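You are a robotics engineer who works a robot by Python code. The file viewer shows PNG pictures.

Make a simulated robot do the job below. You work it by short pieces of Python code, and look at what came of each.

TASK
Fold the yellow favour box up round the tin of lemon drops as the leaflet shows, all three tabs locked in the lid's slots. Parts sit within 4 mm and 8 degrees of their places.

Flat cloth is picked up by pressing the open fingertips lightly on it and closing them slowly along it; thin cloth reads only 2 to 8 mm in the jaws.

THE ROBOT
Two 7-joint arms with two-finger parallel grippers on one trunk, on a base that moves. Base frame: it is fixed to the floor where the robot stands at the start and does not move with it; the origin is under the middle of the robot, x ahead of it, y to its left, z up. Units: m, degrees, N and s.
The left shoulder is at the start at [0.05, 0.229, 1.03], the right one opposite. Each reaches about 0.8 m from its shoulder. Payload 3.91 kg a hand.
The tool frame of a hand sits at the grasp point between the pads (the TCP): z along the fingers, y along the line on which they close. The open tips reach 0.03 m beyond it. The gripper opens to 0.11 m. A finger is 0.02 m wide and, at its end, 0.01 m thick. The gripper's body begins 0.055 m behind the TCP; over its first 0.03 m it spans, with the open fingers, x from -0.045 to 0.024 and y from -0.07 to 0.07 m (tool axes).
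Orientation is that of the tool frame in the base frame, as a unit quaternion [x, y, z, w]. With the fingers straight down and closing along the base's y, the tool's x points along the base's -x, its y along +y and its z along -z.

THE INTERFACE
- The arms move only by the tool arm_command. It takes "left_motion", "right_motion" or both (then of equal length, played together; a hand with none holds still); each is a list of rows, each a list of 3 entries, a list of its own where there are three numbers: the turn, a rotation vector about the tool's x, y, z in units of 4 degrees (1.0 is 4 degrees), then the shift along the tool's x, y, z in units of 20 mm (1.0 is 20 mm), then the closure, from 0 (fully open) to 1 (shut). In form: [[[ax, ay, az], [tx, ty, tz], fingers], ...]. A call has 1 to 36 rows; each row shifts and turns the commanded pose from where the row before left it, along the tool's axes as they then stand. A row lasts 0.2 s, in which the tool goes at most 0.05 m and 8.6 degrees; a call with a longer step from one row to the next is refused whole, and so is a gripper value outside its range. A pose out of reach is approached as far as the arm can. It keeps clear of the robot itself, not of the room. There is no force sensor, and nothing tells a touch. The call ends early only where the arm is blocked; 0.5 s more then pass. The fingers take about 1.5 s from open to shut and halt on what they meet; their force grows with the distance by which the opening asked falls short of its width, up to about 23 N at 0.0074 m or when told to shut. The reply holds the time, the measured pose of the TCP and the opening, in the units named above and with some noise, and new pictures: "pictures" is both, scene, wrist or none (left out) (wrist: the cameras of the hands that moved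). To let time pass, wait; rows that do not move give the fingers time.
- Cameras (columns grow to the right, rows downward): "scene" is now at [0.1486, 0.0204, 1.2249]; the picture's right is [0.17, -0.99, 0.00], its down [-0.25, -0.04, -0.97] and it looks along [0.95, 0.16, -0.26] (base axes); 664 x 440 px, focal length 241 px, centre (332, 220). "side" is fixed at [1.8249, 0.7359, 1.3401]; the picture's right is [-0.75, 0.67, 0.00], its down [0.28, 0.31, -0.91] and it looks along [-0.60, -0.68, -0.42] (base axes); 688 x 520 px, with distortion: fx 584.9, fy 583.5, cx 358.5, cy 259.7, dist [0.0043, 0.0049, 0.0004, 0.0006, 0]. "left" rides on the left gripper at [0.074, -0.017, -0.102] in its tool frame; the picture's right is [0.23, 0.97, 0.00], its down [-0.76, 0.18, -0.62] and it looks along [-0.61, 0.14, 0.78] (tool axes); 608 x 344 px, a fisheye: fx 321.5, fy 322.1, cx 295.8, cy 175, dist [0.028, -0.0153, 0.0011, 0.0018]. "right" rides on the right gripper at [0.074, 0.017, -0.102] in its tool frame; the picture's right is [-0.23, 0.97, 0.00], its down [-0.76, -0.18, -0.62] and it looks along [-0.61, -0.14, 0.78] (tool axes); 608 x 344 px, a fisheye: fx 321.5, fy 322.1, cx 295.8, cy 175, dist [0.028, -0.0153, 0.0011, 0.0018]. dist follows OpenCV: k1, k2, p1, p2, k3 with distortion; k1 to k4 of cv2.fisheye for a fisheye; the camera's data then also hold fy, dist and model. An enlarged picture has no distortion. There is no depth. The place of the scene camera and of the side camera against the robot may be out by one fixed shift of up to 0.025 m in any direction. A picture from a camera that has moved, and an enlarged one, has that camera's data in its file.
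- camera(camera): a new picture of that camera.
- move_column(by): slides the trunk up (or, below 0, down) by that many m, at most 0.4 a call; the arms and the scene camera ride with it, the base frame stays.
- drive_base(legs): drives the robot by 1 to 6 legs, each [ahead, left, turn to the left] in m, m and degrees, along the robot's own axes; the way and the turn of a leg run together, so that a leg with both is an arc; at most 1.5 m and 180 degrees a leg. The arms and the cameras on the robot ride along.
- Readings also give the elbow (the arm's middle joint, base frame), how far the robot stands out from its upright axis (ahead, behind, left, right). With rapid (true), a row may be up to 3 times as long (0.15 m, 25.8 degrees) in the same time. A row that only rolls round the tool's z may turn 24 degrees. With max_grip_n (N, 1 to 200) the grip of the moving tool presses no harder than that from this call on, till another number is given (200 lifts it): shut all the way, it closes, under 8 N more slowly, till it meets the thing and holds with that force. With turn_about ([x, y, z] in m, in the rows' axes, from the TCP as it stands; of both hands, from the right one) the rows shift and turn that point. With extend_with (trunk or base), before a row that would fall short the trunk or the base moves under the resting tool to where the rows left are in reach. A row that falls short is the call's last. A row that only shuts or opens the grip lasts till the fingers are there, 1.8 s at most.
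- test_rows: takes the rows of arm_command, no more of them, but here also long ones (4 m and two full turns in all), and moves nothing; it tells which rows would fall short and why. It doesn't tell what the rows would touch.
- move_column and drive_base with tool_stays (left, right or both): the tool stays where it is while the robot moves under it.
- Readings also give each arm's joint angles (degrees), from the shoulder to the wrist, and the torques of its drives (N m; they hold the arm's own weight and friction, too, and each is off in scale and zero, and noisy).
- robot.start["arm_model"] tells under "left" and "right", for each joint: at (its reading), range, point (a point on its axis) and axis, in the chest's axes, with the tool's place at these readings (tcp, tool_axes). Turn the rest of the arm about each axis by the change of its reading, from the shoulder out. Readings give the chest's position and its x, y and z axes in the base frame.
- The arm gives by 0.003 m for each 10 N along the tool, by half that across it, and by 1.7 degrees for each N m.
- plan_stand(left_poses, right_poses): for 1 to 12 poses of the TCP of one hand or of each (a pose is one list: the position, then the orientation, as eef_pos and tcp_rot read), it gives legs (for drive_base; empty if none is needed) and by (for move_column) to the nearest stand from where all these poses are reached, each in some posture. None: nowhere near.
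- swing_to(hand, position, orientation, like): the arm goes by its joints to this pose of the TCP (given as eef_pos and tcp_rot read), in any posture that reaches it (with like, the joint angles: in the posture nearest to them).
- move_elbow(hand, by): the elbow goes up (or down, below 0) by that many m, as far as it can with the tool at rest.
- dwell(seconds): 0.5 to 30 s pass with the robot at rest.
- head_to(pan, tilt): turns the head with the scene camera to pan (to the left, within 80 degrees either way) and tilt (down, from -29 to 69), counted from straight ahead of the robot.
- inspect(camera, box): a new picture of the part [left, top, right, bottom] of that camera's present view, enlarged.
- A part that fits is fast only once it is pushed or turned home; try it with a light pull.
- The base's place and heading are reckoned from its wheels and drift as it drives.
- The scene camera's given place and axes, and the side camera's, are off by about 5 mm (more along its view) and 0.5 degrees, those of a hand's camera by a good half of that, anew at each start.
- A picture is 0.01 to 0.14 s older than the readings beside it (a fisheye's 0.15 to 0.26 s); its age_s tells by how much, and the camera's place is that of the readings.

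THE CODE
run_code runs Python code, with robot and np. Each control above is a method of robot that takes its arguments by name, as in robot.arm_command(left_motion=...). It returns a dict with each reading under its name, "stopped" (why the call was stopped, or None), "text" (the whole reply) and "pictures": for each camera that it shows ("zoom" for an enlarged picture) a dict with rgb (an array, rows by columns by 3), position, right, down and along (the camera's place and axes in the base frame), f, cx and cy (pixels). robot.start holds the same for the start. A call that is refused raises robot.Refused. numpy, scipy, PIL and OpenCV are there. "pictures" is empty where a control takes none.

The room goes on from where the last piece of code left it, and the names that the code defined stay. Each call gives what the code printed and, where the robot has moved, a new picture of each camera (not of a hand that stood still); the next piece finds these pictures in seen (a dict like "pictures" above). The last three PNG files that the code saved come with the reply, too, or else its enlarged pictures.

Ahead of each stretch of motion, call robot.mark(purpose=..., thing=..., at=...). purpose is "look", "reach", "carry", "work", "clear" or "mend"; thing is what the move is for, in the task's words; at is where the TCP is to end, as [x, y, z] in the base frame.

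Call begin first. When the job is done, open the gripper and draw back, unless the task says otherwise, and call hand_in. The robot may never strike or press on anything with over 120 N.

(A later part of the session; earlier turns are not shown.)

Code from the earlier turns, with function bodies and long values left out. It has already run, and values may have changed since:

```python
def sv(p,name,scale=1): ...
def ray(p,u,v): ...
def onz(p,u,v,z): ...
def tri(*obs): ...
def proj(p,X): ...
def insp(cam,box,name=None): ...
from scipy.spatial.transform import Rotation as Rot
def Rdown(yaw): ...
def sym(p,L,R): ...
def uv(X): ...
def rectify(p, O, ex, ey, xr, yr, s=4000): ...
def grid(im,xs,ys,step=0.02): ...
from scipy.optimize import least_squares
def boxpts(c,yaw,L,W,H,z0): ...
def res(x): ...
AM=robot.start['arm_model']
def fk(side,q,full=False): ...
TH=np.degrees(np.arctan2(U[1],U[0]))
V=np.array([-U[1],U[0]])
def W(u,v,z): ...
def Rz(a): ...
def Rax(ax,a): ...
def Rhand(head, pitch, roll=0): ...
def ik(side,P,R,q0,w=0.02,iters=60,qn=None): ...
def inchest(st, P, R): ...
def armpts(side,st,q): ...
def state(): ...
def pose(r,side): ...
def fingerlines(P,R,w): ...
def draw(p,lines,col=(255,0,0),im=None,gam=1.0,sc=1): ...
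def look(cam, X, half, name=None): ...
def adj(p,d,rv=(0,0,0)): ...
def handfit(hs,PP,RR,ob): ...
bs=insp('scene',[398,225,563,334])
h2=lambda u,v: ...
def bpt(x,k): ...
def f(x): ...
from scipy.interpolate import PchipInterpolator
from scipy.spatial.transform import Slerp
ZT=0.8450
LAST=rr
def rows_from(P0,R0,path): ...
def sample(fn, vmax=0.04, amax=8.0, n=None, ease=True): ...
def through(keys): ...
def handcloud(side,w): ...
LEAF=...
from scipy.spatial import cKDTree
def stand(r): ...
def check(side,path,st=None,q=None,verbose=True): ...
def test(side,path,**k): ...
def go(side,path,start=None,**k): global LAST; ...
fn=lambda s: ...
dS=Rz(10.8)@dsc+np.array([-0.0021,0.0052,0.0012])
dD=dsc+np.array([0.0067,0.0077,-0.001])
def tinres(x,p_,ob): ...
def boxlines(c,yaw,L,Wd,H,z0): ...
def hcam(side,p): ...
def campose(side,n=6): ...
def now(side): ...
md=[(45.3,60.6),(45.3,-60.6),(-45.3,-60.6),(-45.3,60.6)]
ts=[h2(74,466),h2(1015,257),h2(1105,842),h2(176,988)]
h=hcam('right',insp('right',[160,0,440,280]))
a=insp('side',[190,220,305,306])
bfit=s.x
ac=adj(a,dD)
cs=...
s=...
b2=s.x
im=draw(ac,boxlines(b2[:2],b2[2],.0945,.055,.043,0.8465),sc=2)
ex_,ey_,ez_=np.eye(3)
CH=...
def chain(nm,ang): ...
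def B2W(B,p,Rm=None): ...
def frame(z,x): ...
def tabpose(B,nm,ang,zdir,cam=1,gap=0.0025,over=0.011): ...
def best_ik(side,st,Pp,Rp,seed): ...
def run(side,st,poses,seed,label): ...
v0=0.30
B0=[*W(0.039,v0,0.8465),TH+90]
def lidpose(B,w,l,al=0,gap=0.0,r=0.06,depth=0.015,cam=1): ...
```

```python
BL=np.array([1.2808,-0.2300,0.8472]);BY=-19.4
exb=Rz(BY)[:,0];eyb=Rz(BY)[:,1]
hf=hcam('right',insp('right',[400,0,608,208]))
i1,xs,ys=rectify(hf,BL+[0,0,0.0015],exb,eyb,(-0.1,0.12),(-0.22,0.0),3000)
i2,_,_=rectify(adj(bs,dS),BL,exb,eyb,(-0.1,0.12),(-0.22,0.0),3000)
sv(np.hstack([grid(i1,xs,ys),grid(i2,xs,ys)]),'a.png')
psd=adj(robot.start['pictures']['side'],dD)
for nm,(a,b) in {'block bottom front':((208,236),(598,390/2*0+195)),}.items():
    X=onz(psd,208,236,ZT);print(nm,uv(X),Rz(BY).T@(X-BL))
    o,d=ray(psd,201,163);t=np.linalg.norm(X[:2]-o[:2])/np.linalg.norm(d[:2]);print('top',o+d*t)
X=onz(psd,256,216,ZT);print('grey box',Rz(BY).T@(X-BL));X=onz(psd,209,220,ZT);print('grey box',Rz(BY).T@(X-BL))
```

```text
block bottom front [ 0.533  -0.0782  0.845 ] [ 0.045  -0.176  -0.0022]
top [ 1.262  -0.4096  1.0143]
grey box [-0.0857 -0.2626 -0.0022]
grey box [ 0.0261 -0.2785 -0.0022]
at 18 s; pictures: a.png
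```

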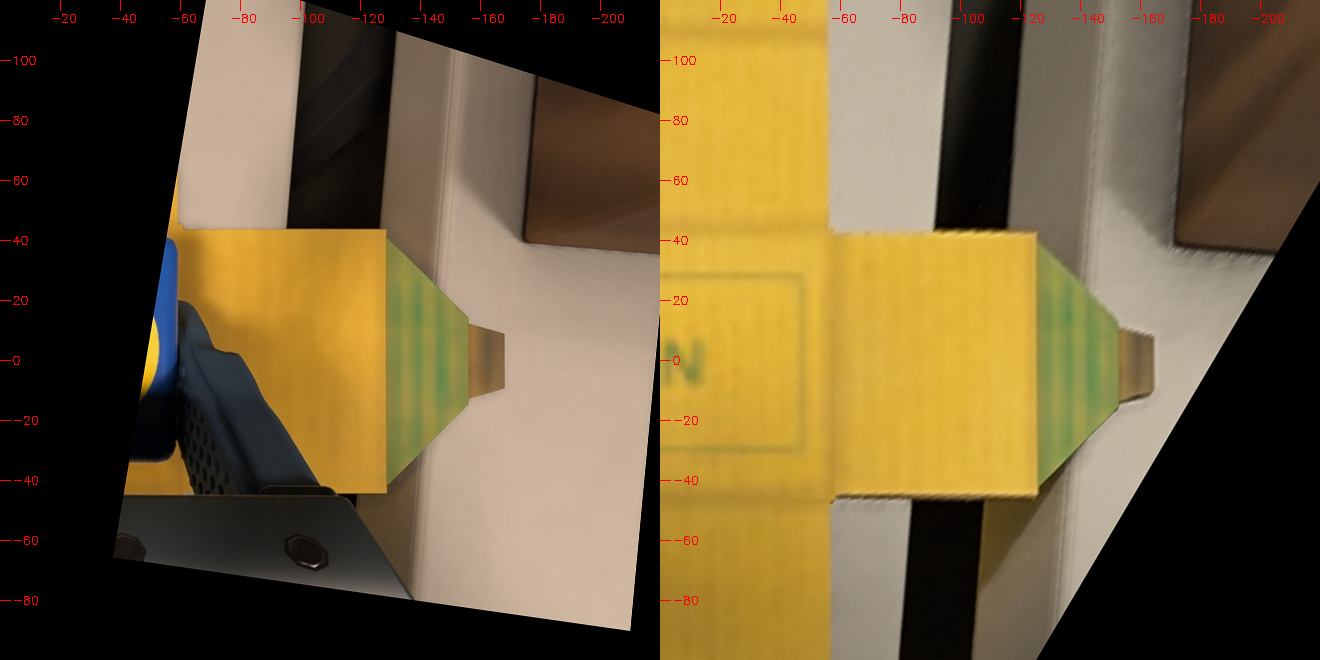

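```python
def Bw(x,y,z): return BL+Rz(BY)@np.array([x,y,z])
BLOCK=np.array([W(0.527,v,z) for v in np.arange(-0.078,-0.4,-0.01) for z in np.arange(0.845,1.02,0.01)]+[W(u,-0.078,z) for u in np.arange(0.527,0.7,0.01) for z in np.arange(0.845,1.02,0.01)])
LT=cKDTree(np.r_[LEAF,BLOCK])
P,R=pose(LAST,'right')
P1=P-0.0018*exb+[0,0,-0.0012]
robot.mark(purpose='carry',thing='tin of lemon drops',at=list(P1))
go('right',[(P1,R,1),(P1,R,1),(P1,R,0)])
P,R=pose(LAST,'right')
Rw=Rhand(BY,90,270);Pw=Bw(0,-0.116,0.024)
pi=PchipInterpolator([0,0.2,0.6,0.8,1],np.array([P,P+[0,0,0.05],Bw(-0.005,-0.05,0.105),Bw(-0.002,-0.112,0.08),Pw]))
sl=Slerp([0,0.14,0.68,1],Rot.from_matrix([R,R,Rw,Rw]))
path=sample(lambda s:(pi(s),sl(s).as_matrix(),0.),vmax=0.025)
check('right',path);test('right',path)
```

```text
right rows 3 stopped None t 19.1 P [ 1.2712 -0.2263  0.8843] err mm [ 0.7  0.4 -0.3] deg [-0.1 -0.2  0.1] w 0.1099 q [112.8, 91.5, -110.6, 106.9, -116.6, 68.3, 50.2]
0 [ 101.   91.  -97.  107. -116.   70.   50.] err 0.000 0.0 leaf hand 0.113 arm 0.190 table 0.021 elbow [ 0.1485 -0.1366  1.0312]
3 [  91.   87.  -79.  103. -112.   83.   59.] err 0.000 0.0 leaf hand 0.115 arm 0.200 table 0.056 elbow [ 0.1665 -0.1214  1.0357]
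6 [  93.   82.  -78.   95. -108.   94.   76.] err 0.000 0.0 leaf hand 0.109 arm 0.191 table 0.061 elbow [ 0.1856 -0.1026  1.039 ]
9 [ 101.   79.  -84.   84. -103.  101.   91.] err 0.000 0.0 leaf hand 0.085 arm 0.169 table 0.067 elbow [ 0.196  -0.0901  1.0481]
12 [107.  76. -91.  72. -95. 104. 104.] err 0.000 0.0 leaf hand 0.059 arm 0.138 table 0.073 elbow [ 0.202  -0.0816  1.058 ]
15 [106.  78. -93.  62. -93. 103. 103.] err 0.000 0.0 leaf hand 0.041 arm 0.081 table 0.056 elbow [ 0.1964 -0.0892  1.0535]
18 [ 94.  80. -89.  63. -92.  95. 103.] err 0.000 0.0 leaf hand 0.029 arm 0.035 table -0.004 elbow [ 0.1923 -0.0952  1.0369]
every row is in reach
at 19 s; pictures: scene, right, side
```

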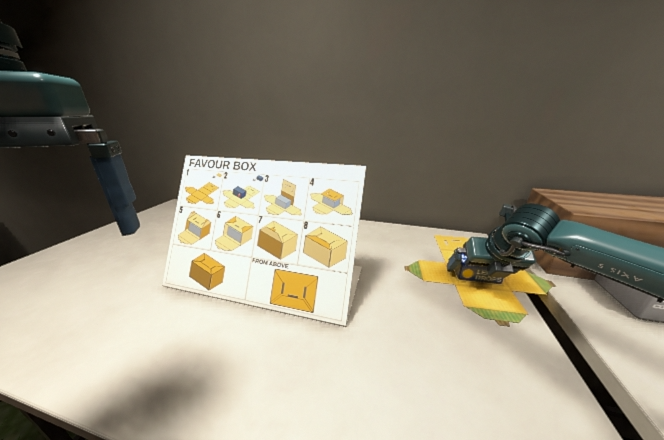

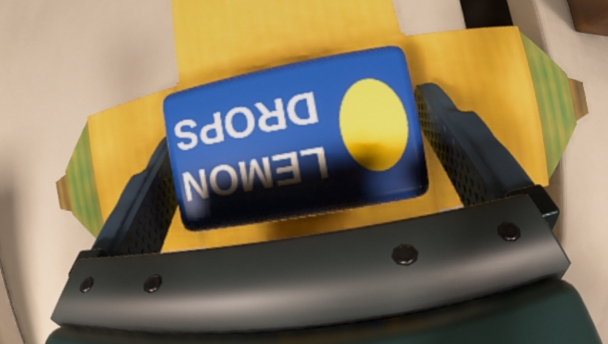

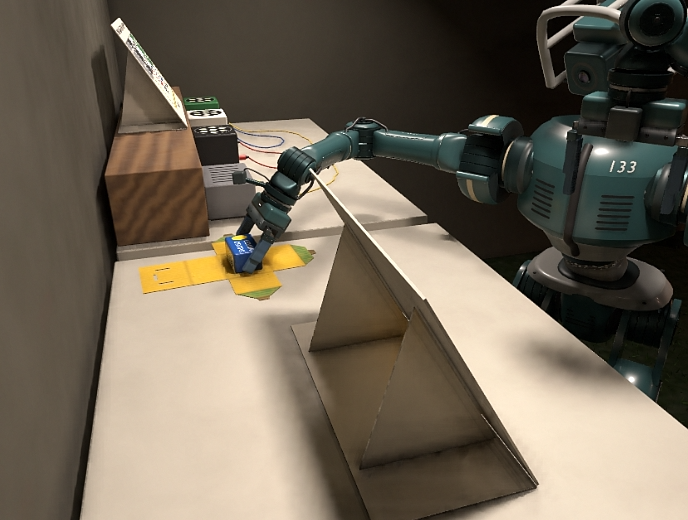

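```python
h=hcam('right',insp('right',[155,0,435,280]))
Rb=Rz(-19.6)
def bl(x,y,z=0): return np.array([1.2806,-0.2303,0.849])+Rb@np.array([x,y,z])
i1,xs,ys=rectify(h,bl(0,0,0),Rb[:,0],Rb[:,1],(-0.06,0.06),(-0.08,0.08),5000)
i2,xs,ys=rectify(h,bl(0,0,0.042),Rb[:,0],Rb[:,1],(-0.06,0.06),(-0.08,0.08),5000)
sv(np.hstack([grid(i1,xs,ys,0.01),grid(i2,xs,ys,0.01)]),'a.png')
```

```text
at 19 s; pictures: a.png
```

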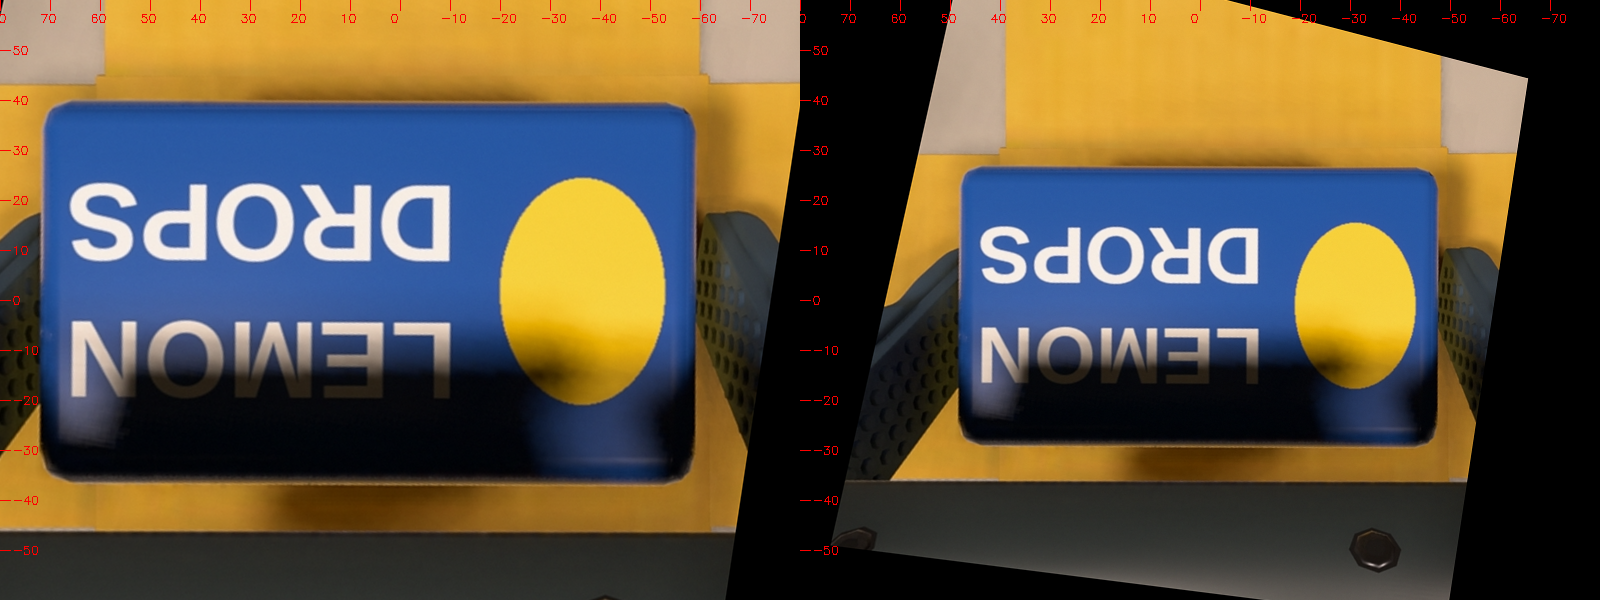

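```python
robot.mark(purpose='reach',thing='side wall of the favour box',at=list(Pw))
go('right',path,start=(P,R))
P,R=pose(LAST,'right')
h=hcam('right',robot.camera(camera='right')['pictures']['right'])
a=insp('side',[175,205,290,291]);b=insp('scene',[465,235,575,308])
sv(np.hstack([a['rgb'][:440],b['rgb']]),'b.png')
```

```text
right rows 19 stopped None t 23.4 P [ 1.2422 -0.3407  0.871 ] err mm [-0.1 -1.3 -0.2] deg [0.1 0.2 0.3] w 0.1099 q [111.6, 79.3, -111.3, 62.0, -86.4, 92.0, 102.0]
at 23 s; pictures: scene, right, side, b.png
```

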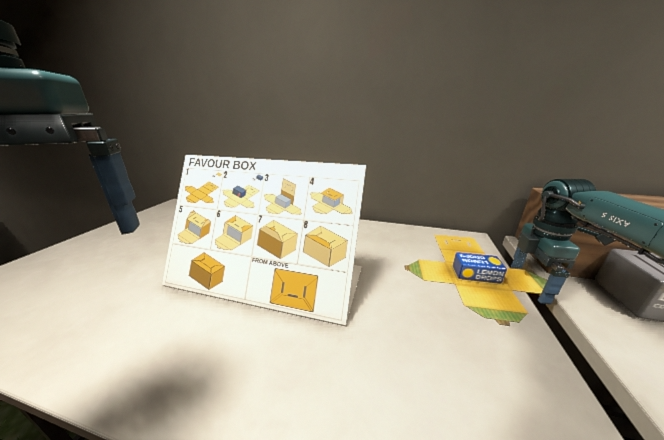

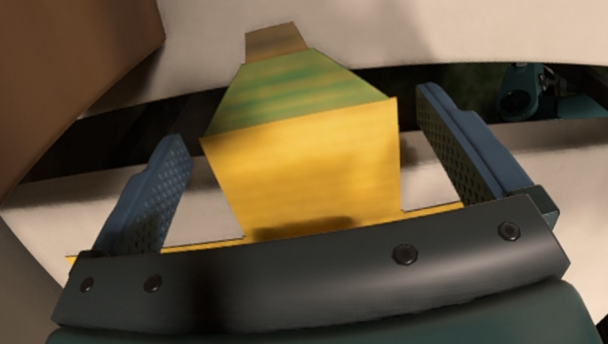

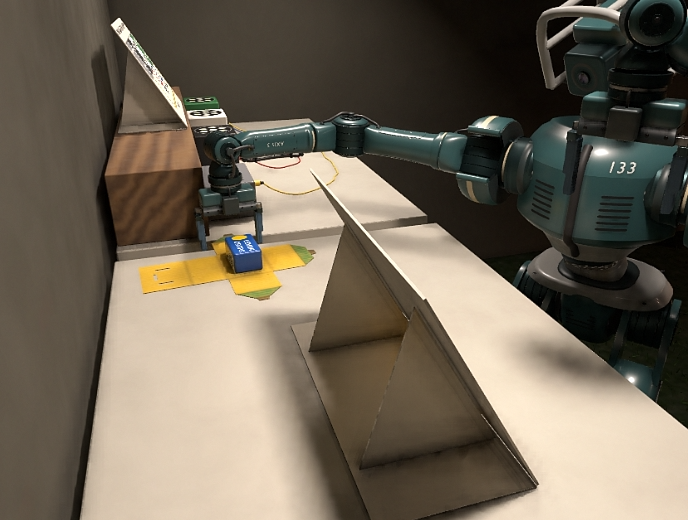

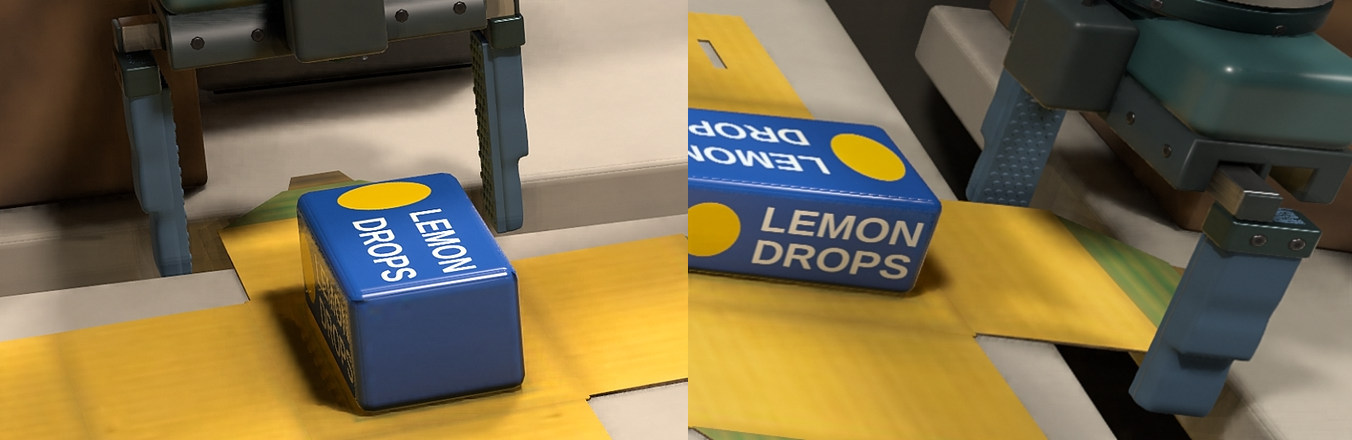

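```python
h=hcam('right',insp('right',[170,10,420,260]));sv(h,'a.png',2)
```

```text
at 23 s; pictures: a.png
```

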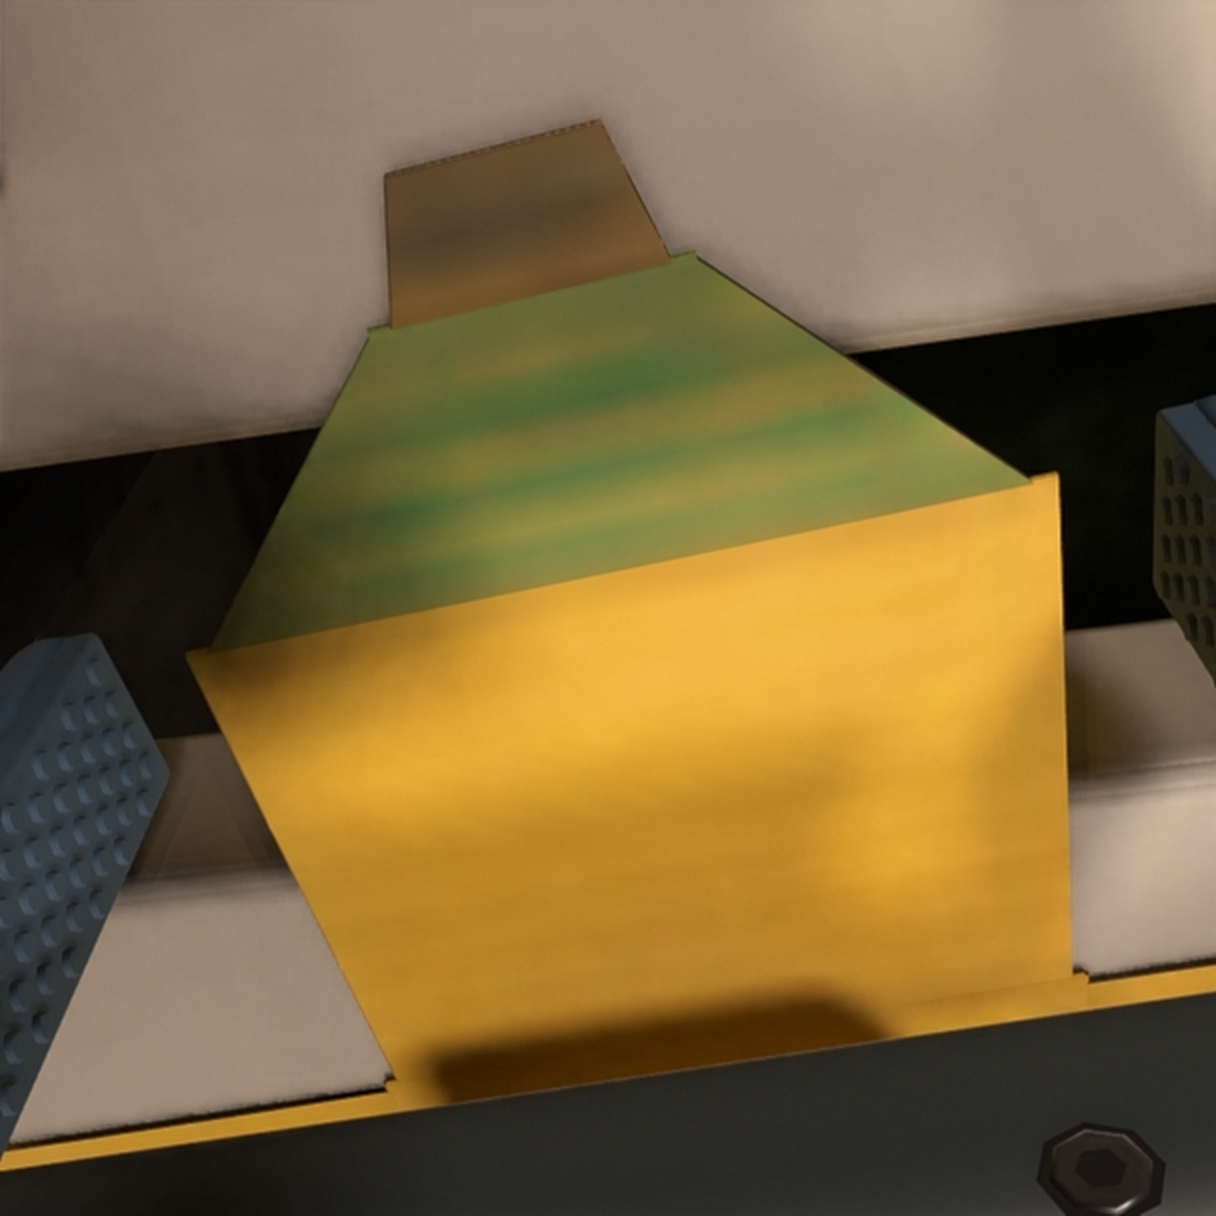

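```python
ob={(43.7,-128.6):(185,654),(-43.7,-128.6):(1058,474),(45.3,-60.7):(386,1082),(-45.3,-60.7):(1087,975)}
s=least_squares(lambda x:np.concatenate([proj(h,x[:3]+Rz(x[3])@np.array([*m,0])/1000)[0]-h2(*c) for m,c in ob.items()]),[1.28,-0.23,0.846,-19]);print('base',s.x,s.fun.round(1));bfit=s.x
for c in [(185,654),(1058,474),(386,1082),(1087,975),(211,651),(1032,483),(370,330),(695,255),(392,327),(670,260),(385,176),(600,122)]:
    print((Rz(bfit[3]).T@(onz(h,*h2(*c),bfit[2])-bfit[:3])*1000).round(1),end=' ')
print('\nTCP in blank',Rz(bfit[3]).T@(P-bfit[:3]))
Bc=bfit.copy()
def handle(B,ang,rel):
    # rel: hand pose in the blank's frame with the wall flat
    hp=np.array([0,-0.0607,-0.0006]);Rr=Rax([1,0,0],-ang)
    return B2W(B,hp+Rr@(rel[0]-hp),Rr@rel[1])
rel=(Rz(Bc[3]).T@(P-Bc[:3]),Rz(Bc[3]).T@R)
c0=uv(Bc[:3]);print(c0)
BA=np.array([*W(0.235,0.12,Bc[2]),TH+88])
def fnA(s):
    ang=30*np.clip(s/0.25,0,1);t=np.clip((s-0.2)/0.8,0,1);B=Bc+(BA-Bc)*t;B[2]+=0.0005*np.clip(s/0.25,0,1)
    return (*handle(B,ang,rel),1.)
pathA=sample(fnA,vmax=0.02,amax=5);check('right',pathA);test('right',pathA);print(len(pathA))
st2=(-0.45,0.09,20,1.03);v0=0.25
B1=np.array([*W(0.039,v0,Bc[2]),TH+90])
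check('right',[pathA[-1],(*handle(B1,30,rel),1)],st=st2,q=[100,60,-100,70,-90,60,30])
```

```text
base [  1.2809  -0.2279   0.8499 -19.5744] [-0.   0.3  0.7 -0.2  0.1  0.7 -1.1 -0.7]
[  43.7 -128.7    0. ] [ -43.6 -128.6    0. ] [ 45.2 -61.    0. ] [-45.6 -60.4   0. ] [  40.9 -128.4    0. ] [ -41.2 -128.2    0. ] [  14.4 -155.6    0. ] [ -14.3 -155.5    0. ] [  12.5 -155.5    0. ] [ -12.1 -155.6    0. ] [   9.1 -167.2    0. ] [  -8.8 -167.2    0. ] 
TCP in blank [ 0.0014 -0.1192  0.0211]
[0.4719 0.095  0.8499]
0 [ 104.   79. -101.   63.  -91.   95.  103.] err 0.000 0.0 leaf hand 0.033 arm 0.041 table -0.002 elbow [ 0.194  -0.0929  1.0437]
3 [ 100.   76.  -95.   69. -106.  102.  110.] err 0.000 0.0 leaf hand 0.039 arm 0.091 table 0.011 elbow [ 0.205  -0.0794  1.0435]
6 [ 103.   75. -100.   77. -115.  106.  112.] err 0.000 0.0 leaf hand 0.061 arm 0.135 table 0.022 elbow [ 0.2086 -0.0742  1.0474]
9 [ 100.   81.  -95.   90. -117.  103.  104.] err 0.000 0.0 leaf hand 0.077 arm 0.159 table 0.022 elbow [ 0.1898 -0.0979  1.0391]
12 [  93.   86.  -87.  101. -119.  100.   96.] err 0.000 0.0 leaf hand 0.103 arm 0.188 table 0.022 elbow [ 0.1721 -0.1163  1.0325]
15 [  85.   90.  -78.  112. -118.   96.   88.] err 0.000 0.0 leaf hand 0.133 arm 0.204 table 0.022 elbow [ 0.1552 -0.1312  1.0312]
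18 [  75.   93.  -69.  121. -116.   91.   81.] err 0.000 0.0 leaf hand 0.168 arm 0.205 table 0.022 elbow [ 0.1393 -0.1433  1.0361]
21 [  66.   97.  -60.  131. -113.   85.   74.] err 0.000 0.0 leaf hand 0.176 arm 0.212 table 0.022 elbow [ 0.1246 -0.1527  1.0472]
22 [  63.   98.  -57.  132. -112.   83.   73.] err 0.000 0.0 leaf hand 0.173 arm 0.214 table 0.022 elbow [ 0.1221 -0.1539  1.051 ]
every row is in reach
23
0 [ 94.   2. -97.   8. -98.  66.  31.] err 0.000 0.0 leaf hand 0.173 arm 0.214 table 0.022 elbow [-0.0367  0.007   1.0468]
1 [ 102.   10. -102.   72. -106.   80.   84.] err 0.000 0.0 leaf hand 0.139 arm 0.254 table 0.021 elbow [-0.0275 -0.0385  1.0875]
at 23 s; pictures: scene, side
```

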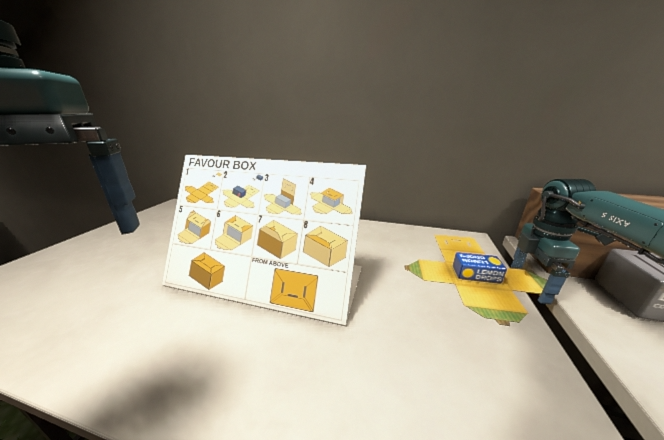

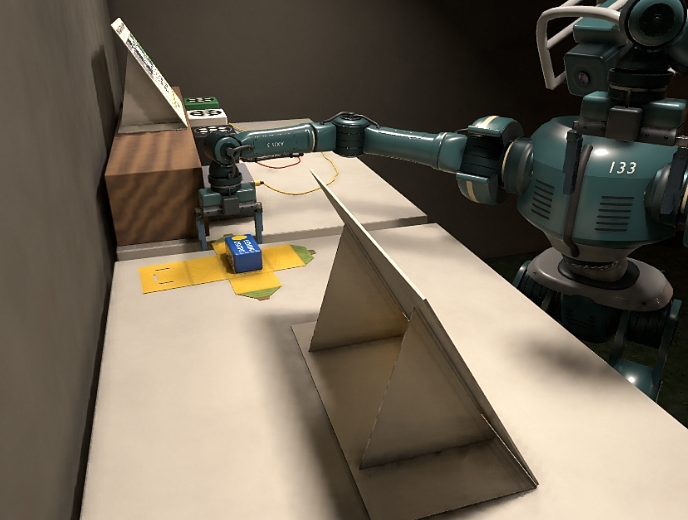

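```python
robot.mark(purpose='reach',thing='side wall of the favour box',at=list(P))
P1=P-0.0012*exb
go('right',[(P1,R,0.1),(P1,R,1)],max_grip_n=6)
P,R=pose(LAST,'right')
h=hcam('right',insp('right',[170,10,420,260]));sv(h,'a.png',2)
```

```text
right rows 2 stopped None t 25.3 P [ 1.2412 -0.3414  0.8717] err mm [ 0.1 -1.1  0.7] deg [-0.  -0.2 -0. ] w 0.0861 q [111.7, 79.6, -111.2, 62.5, -86.5, 92.0, 102.3]
at 25 s; pictures: scene, right, side, a.png
```

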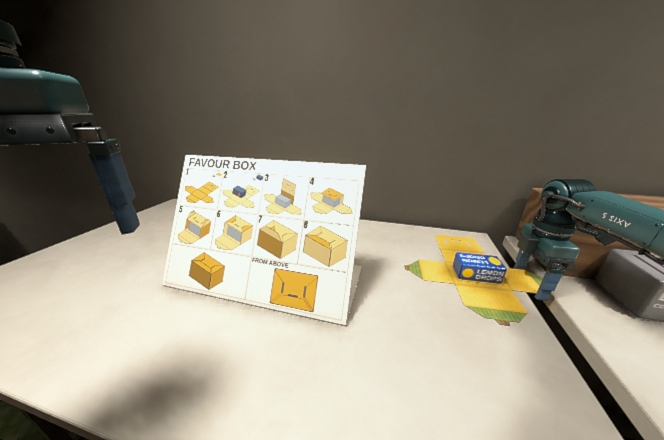

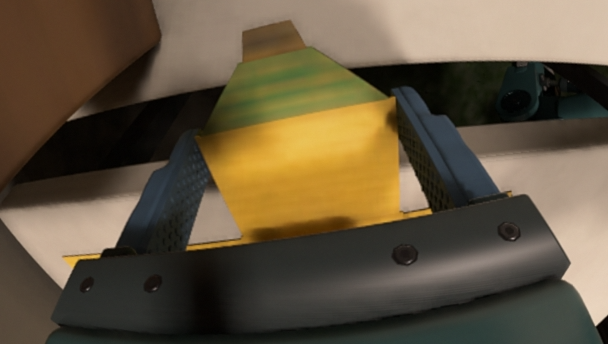

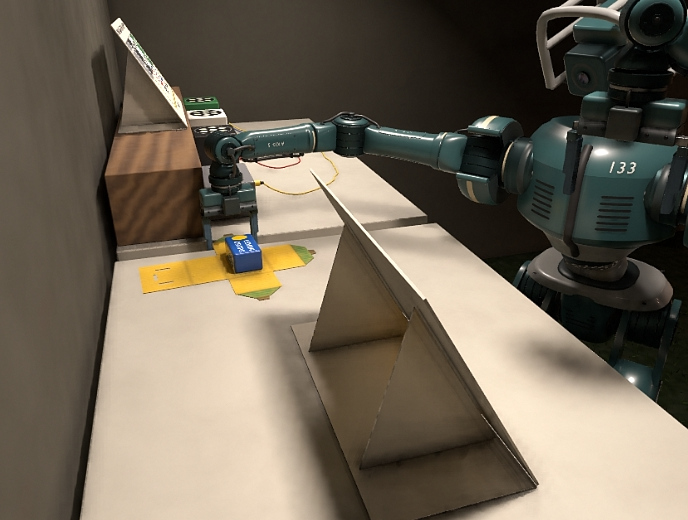

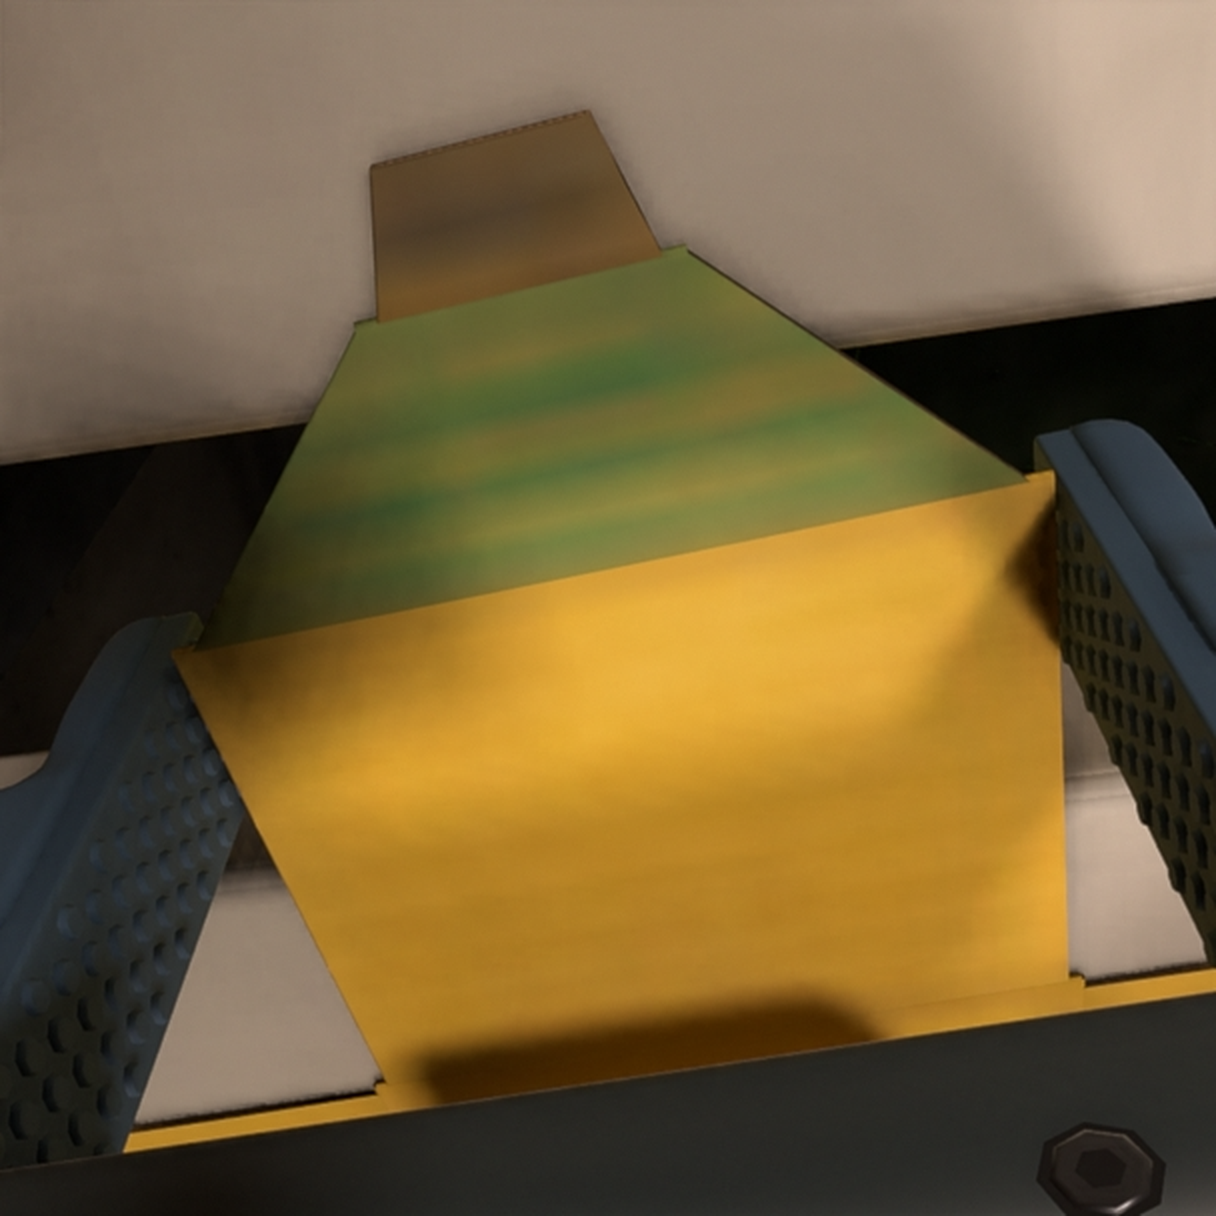

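```python
ZT=0.8477;ZB=0.849
Bc[2]=ZB
rel=(Rz(Bc[3]).T@(P-Bc[:3]),Rz(Bc[3]).T@R);rel[0][0]=0
P0,R0=handle(Bc,0,rel)
path=sample(lambda s:(*handle(Bc+[0,0,0.0003*s,0],30*s,rel),1.),amax=5)
robot.mark(purpose='carry',thing='favour box blank',at=list(handle(B1,30,rel)[0]))
go('right',path,start=(P0,R0))
P,R=pose(LAST,'right')
a=insp('side',[175,205,290,291]);b=insp('scene',[445,235,555,308])
sv(np.hstack([a['rgb'][:440],b['rgb']]),'b.png')
```

```text
right rows 7 stopped None t 27.3 P [ 1.2471 -0.3211  0.8972] err mm [-0.   1.6 -1.4] deg [ 0.1  0.  -0.2] w 0.0861 q [115.6, 71.0, -119.1, 72.2, -107.1, 102.5, 116.7]
at 27 s; pictures: scene, right, side, b.png
```

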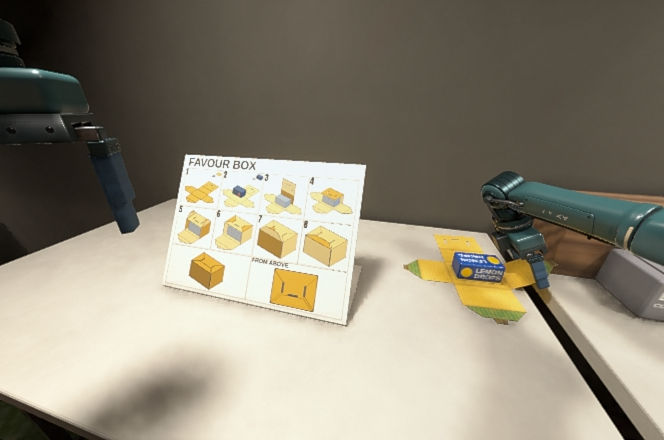

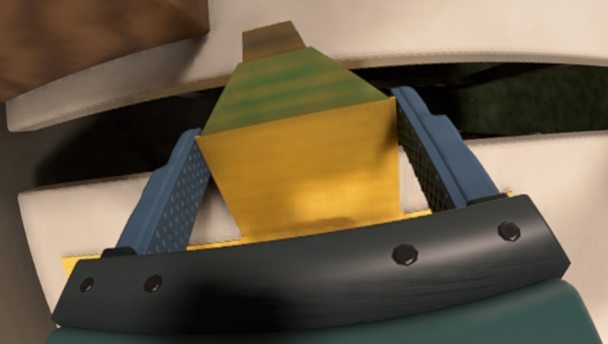

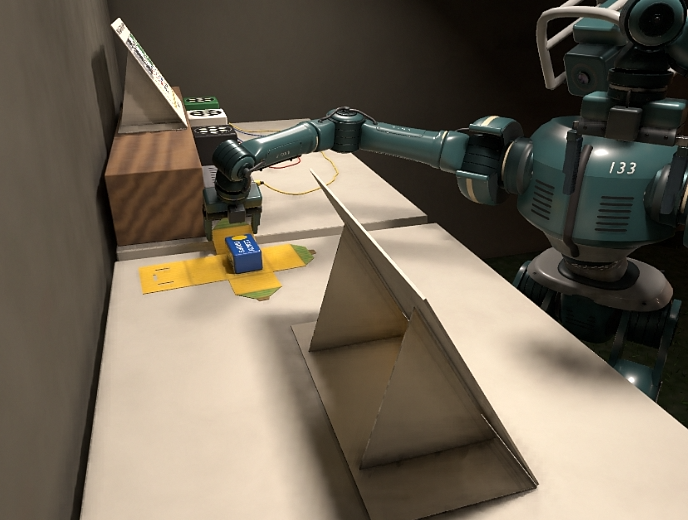

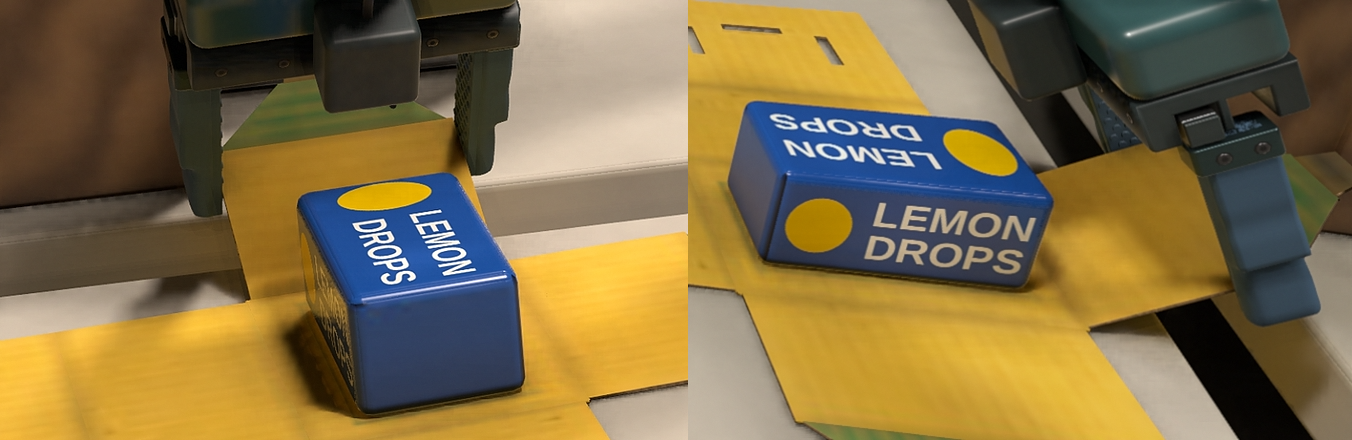

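```python
BA=np.array([*W(0.215,0.117,ZB),TH+88])
def fnA(s):
    B=Bc+(BA-Bc)*s; B[:2]+=V*0.008*np.sin(np.pi*s)
    return (*handle(B,30,rel),1.)
pathA=sample(fnA,vmax=0.02,amax=5);check('right',pathA);test('right',pathA)
check('right',[pathA[-1],(*handle(B1,30,rel),1)],st=st2,q=[100,60,-100,70,-90,60,30])
go('right',pathA,start=handle(Bc+[0,0,0.0003,0],30,rel))
P,R=pose(LAST,'right')
```

```text
0 [ 109.   73. -109.   75. -112.  105.  115.] err 0.000 0.0 leaf hand 0.060 arm 0.132 table 0.020 elbow [ 0.2111 -0.0695  1.0573]
3 [ 102.   80.  -98.   89. -116.  104.  107.] err 0.000 0.0 leaf hand 0.079 arm 0.159 table 0.020 elbow [ 0.1927 -0.0947  1.0413]
6 [  95.   85.  -89.  101. -118.  102.   99.] err 0.000 0.0 leaf hand 0.105 arm 0.189 table 0.020 elbow [ 0.1749 -0.1137  1.0332]
9 [  87.   89.  -80.  112. -118.   99.   92.] err 0.000 0.0 leaf hand 0.137 arm 0.202 table 0.020 elbow [ 0.1571 -0.1298  1.0308]
12 [  76.   94.  -70.  122. -116.   93.   85.] err 0.000 0.0 leaf hand 0.169 arm 0.206 table 0.020 elbow [ 0.1384 -0.144   1.0357]
15 [  65.   99.  -59.  132. -113.   86.   79.] err 0.000 0.0 leaf hand 0.183 arm 0.218 table 0.020 elbow [ 0.1183 -0.1564  1.0507]
17 [  58.  102.  -53.  136. -111.   81.   76.] err 0.000 0.0 leaf hand 0.178 arm 0.226 table 0.020 elbow [ 0.1072 -0.1611  1.0653]
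every row is in reach
0 [  96.   16.  -99.   37. -102.   69.   47.] err 0.000 0.0 leaf hand 0.178 arm 0.226 table 0.020 elbow [-0.0185 -0.0647  1.0593]
1 [ 102.   11. -102.   72. -106.   80.   84.] err 0.000 0.0 leaf hand 0.140 arm 0.256 table 0.020 elbow [-0.0273 -0.0404  1.0887]
right rows 18 stopped None t 31.1 P [ 1.1471 -0.1448  0.8983] err mm [ 0.9  1.6 -0. ] deg [ 0.  -0.1  0.1] w 0.0861 q [119.2, 99.6, -108.4, 136.1, -114.6, 91.7, 71.3]
at 31 s; pictures: scene, right, side
```

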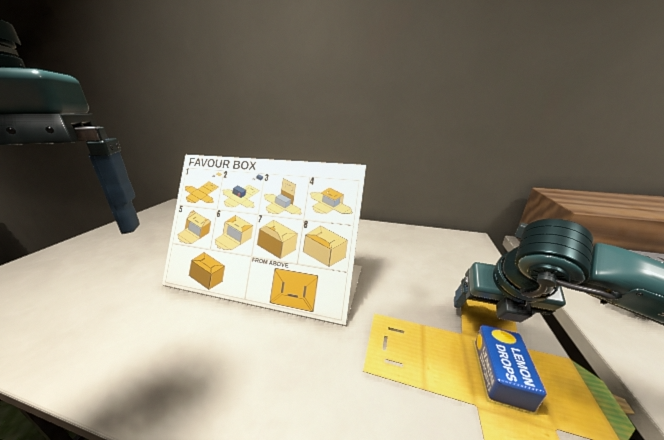

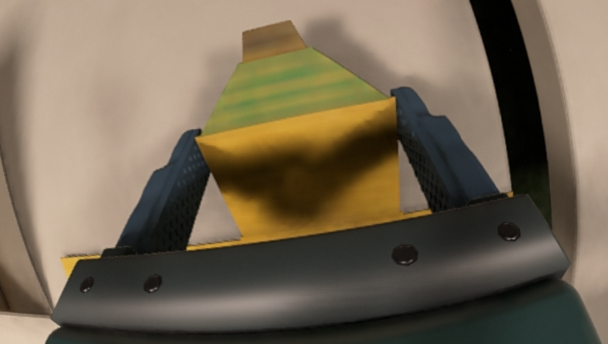

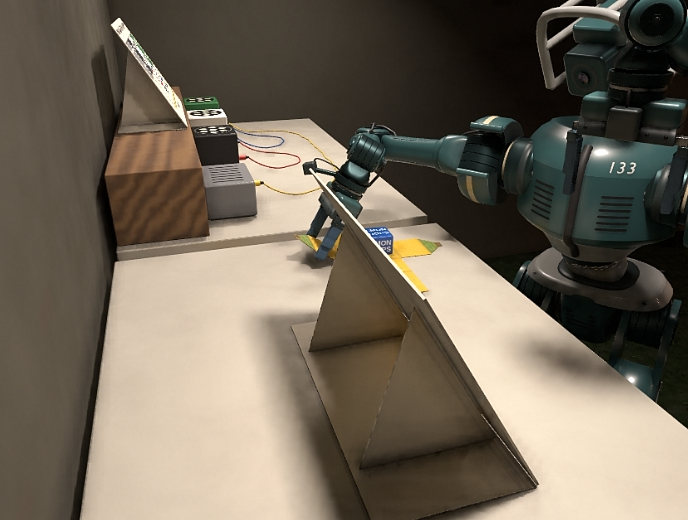

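```python
def leg_to(u,v,h):
    x,y,h0=LAST['robot x, y, heading'];g=W(u,v,0);dh=TH+h-h0
    a=np.radians(dh);d=Rz(-(h0+dh/2))@(g-np.array([x,y,0]));k=(a/2)/np.sin(a/2) if abs(a)>1e-6 else 1
    return [float(d[0]*k),float(d[1]*k),float(dh)]
lg=leg_to(-0.45,0.09,20);print(lg)
Pbefore=P.copy()
robot.mark(purpose='carry',thing='favour box blank',at=list(handle(B1,30,rel)[0]))
LAST=robot.drive_base(legs=[lg],tool_stays='right');print(LAST['text'])
P,R=pose(LAST,'right');print(P-Pbefore,stand(LAST))
```

```text
[-0.2907385937373327, -0.04541318287401585, -15.26292689214469]
t: 37.4
left_eef_pos: [0.8518, 0.2469, 1.1342]
left_tcp_rot: [0.035, 0.999, -0.001, 0.0]
left_grip_width: 0.11
left_joint angles: [123.3, 29.3, -80.4, 87.8, -59.3, 115.0, -111.9]
left_joint torques: [10.68, -0.99, 4.28, -2.44, -0.07, -0.04, -0.16]
left_elbow: [0.7519, 0.4964, 1.1889]
right_eef_pos: [1.1546, -0.139, 0.8982]
right_tcp_rot: [0.942, -0.215, 0.252, 0.06]
right_grip_width: 0.0861
right_joint angles: [98.0, 15.2, -106.2, 36.9, -95.8, 66.4, 46.9]
right_joint torques: [14.57, 0.45, 4.49, -1.93, -0.62, -0.24, -0.06]
right_elbow: [0.7748, -0.1642, 1.0681]
trunk travel left (down, up): [-0.252, 0.251]
robot x, y, heading: [0.4464, 0.1534, -4.1]
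stands out: [0.769, 0.295, 0.43, 0.358]
chest position: [0.4462, 0.1532, 1.0325]
chest axes: [[0.9975, -0.0707, 0.0003], [0.0707, 0.9975, 0.0001], [-0.0003, 0.0, 1.0]]
head pan, tilt: [-19.9, 24.9]
[ 0.0075  0.0058 -0.0001] (np.float64(-0.4456811257985356), np.float64(0.09628506689487162), np.float64(20.362926892144692), np.float64(1.0325))
at 37 s; pictures: scene, right, left, side
```

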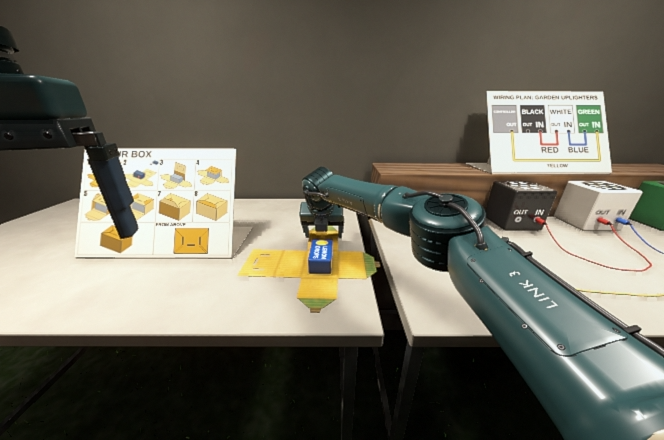

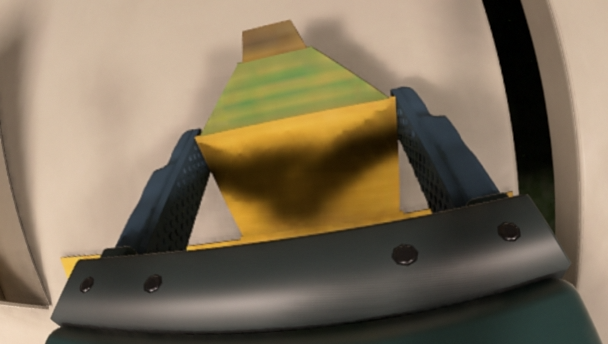

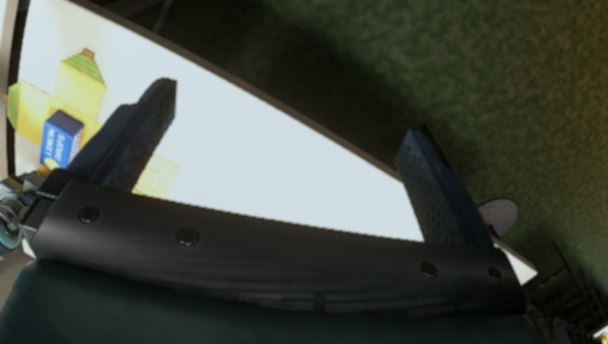

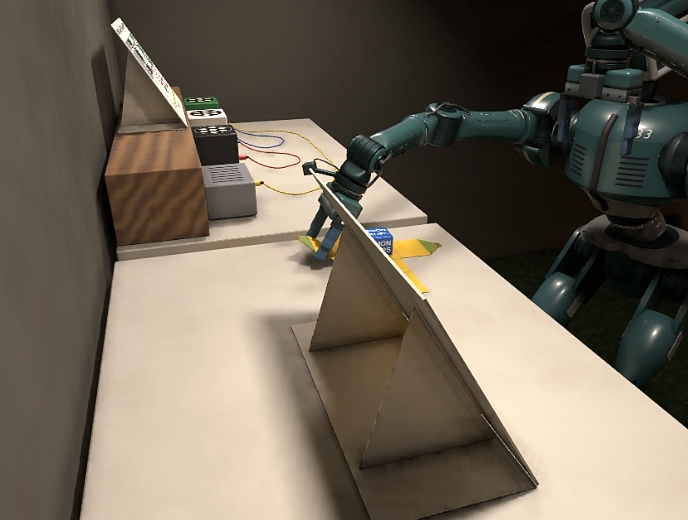

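```python
def B_from_hand(P,R,ang,rel):
    P0,R0=handle([0,0,0,0],ang,rel);Rb=R@R0.T;yaw=np.degrees(np.arctan2(Rb[1,0],Rb[0,0]));return np.r_[P-Rz(yaw)@P0,yaw]
Bh=B_from_hand(P,R,30,rel);print(Bh)
sc=insp('scene',[230,235,400,348]);sv(sc,'a.png',2)
sc2=insp('scene',[60,290,300,400]);sv(sc2,'b.png',2)
```

```text
[ 1.0643 -0.0947  0.8489 63.8718]
at 37 s; pictures: a.png, b.png
```

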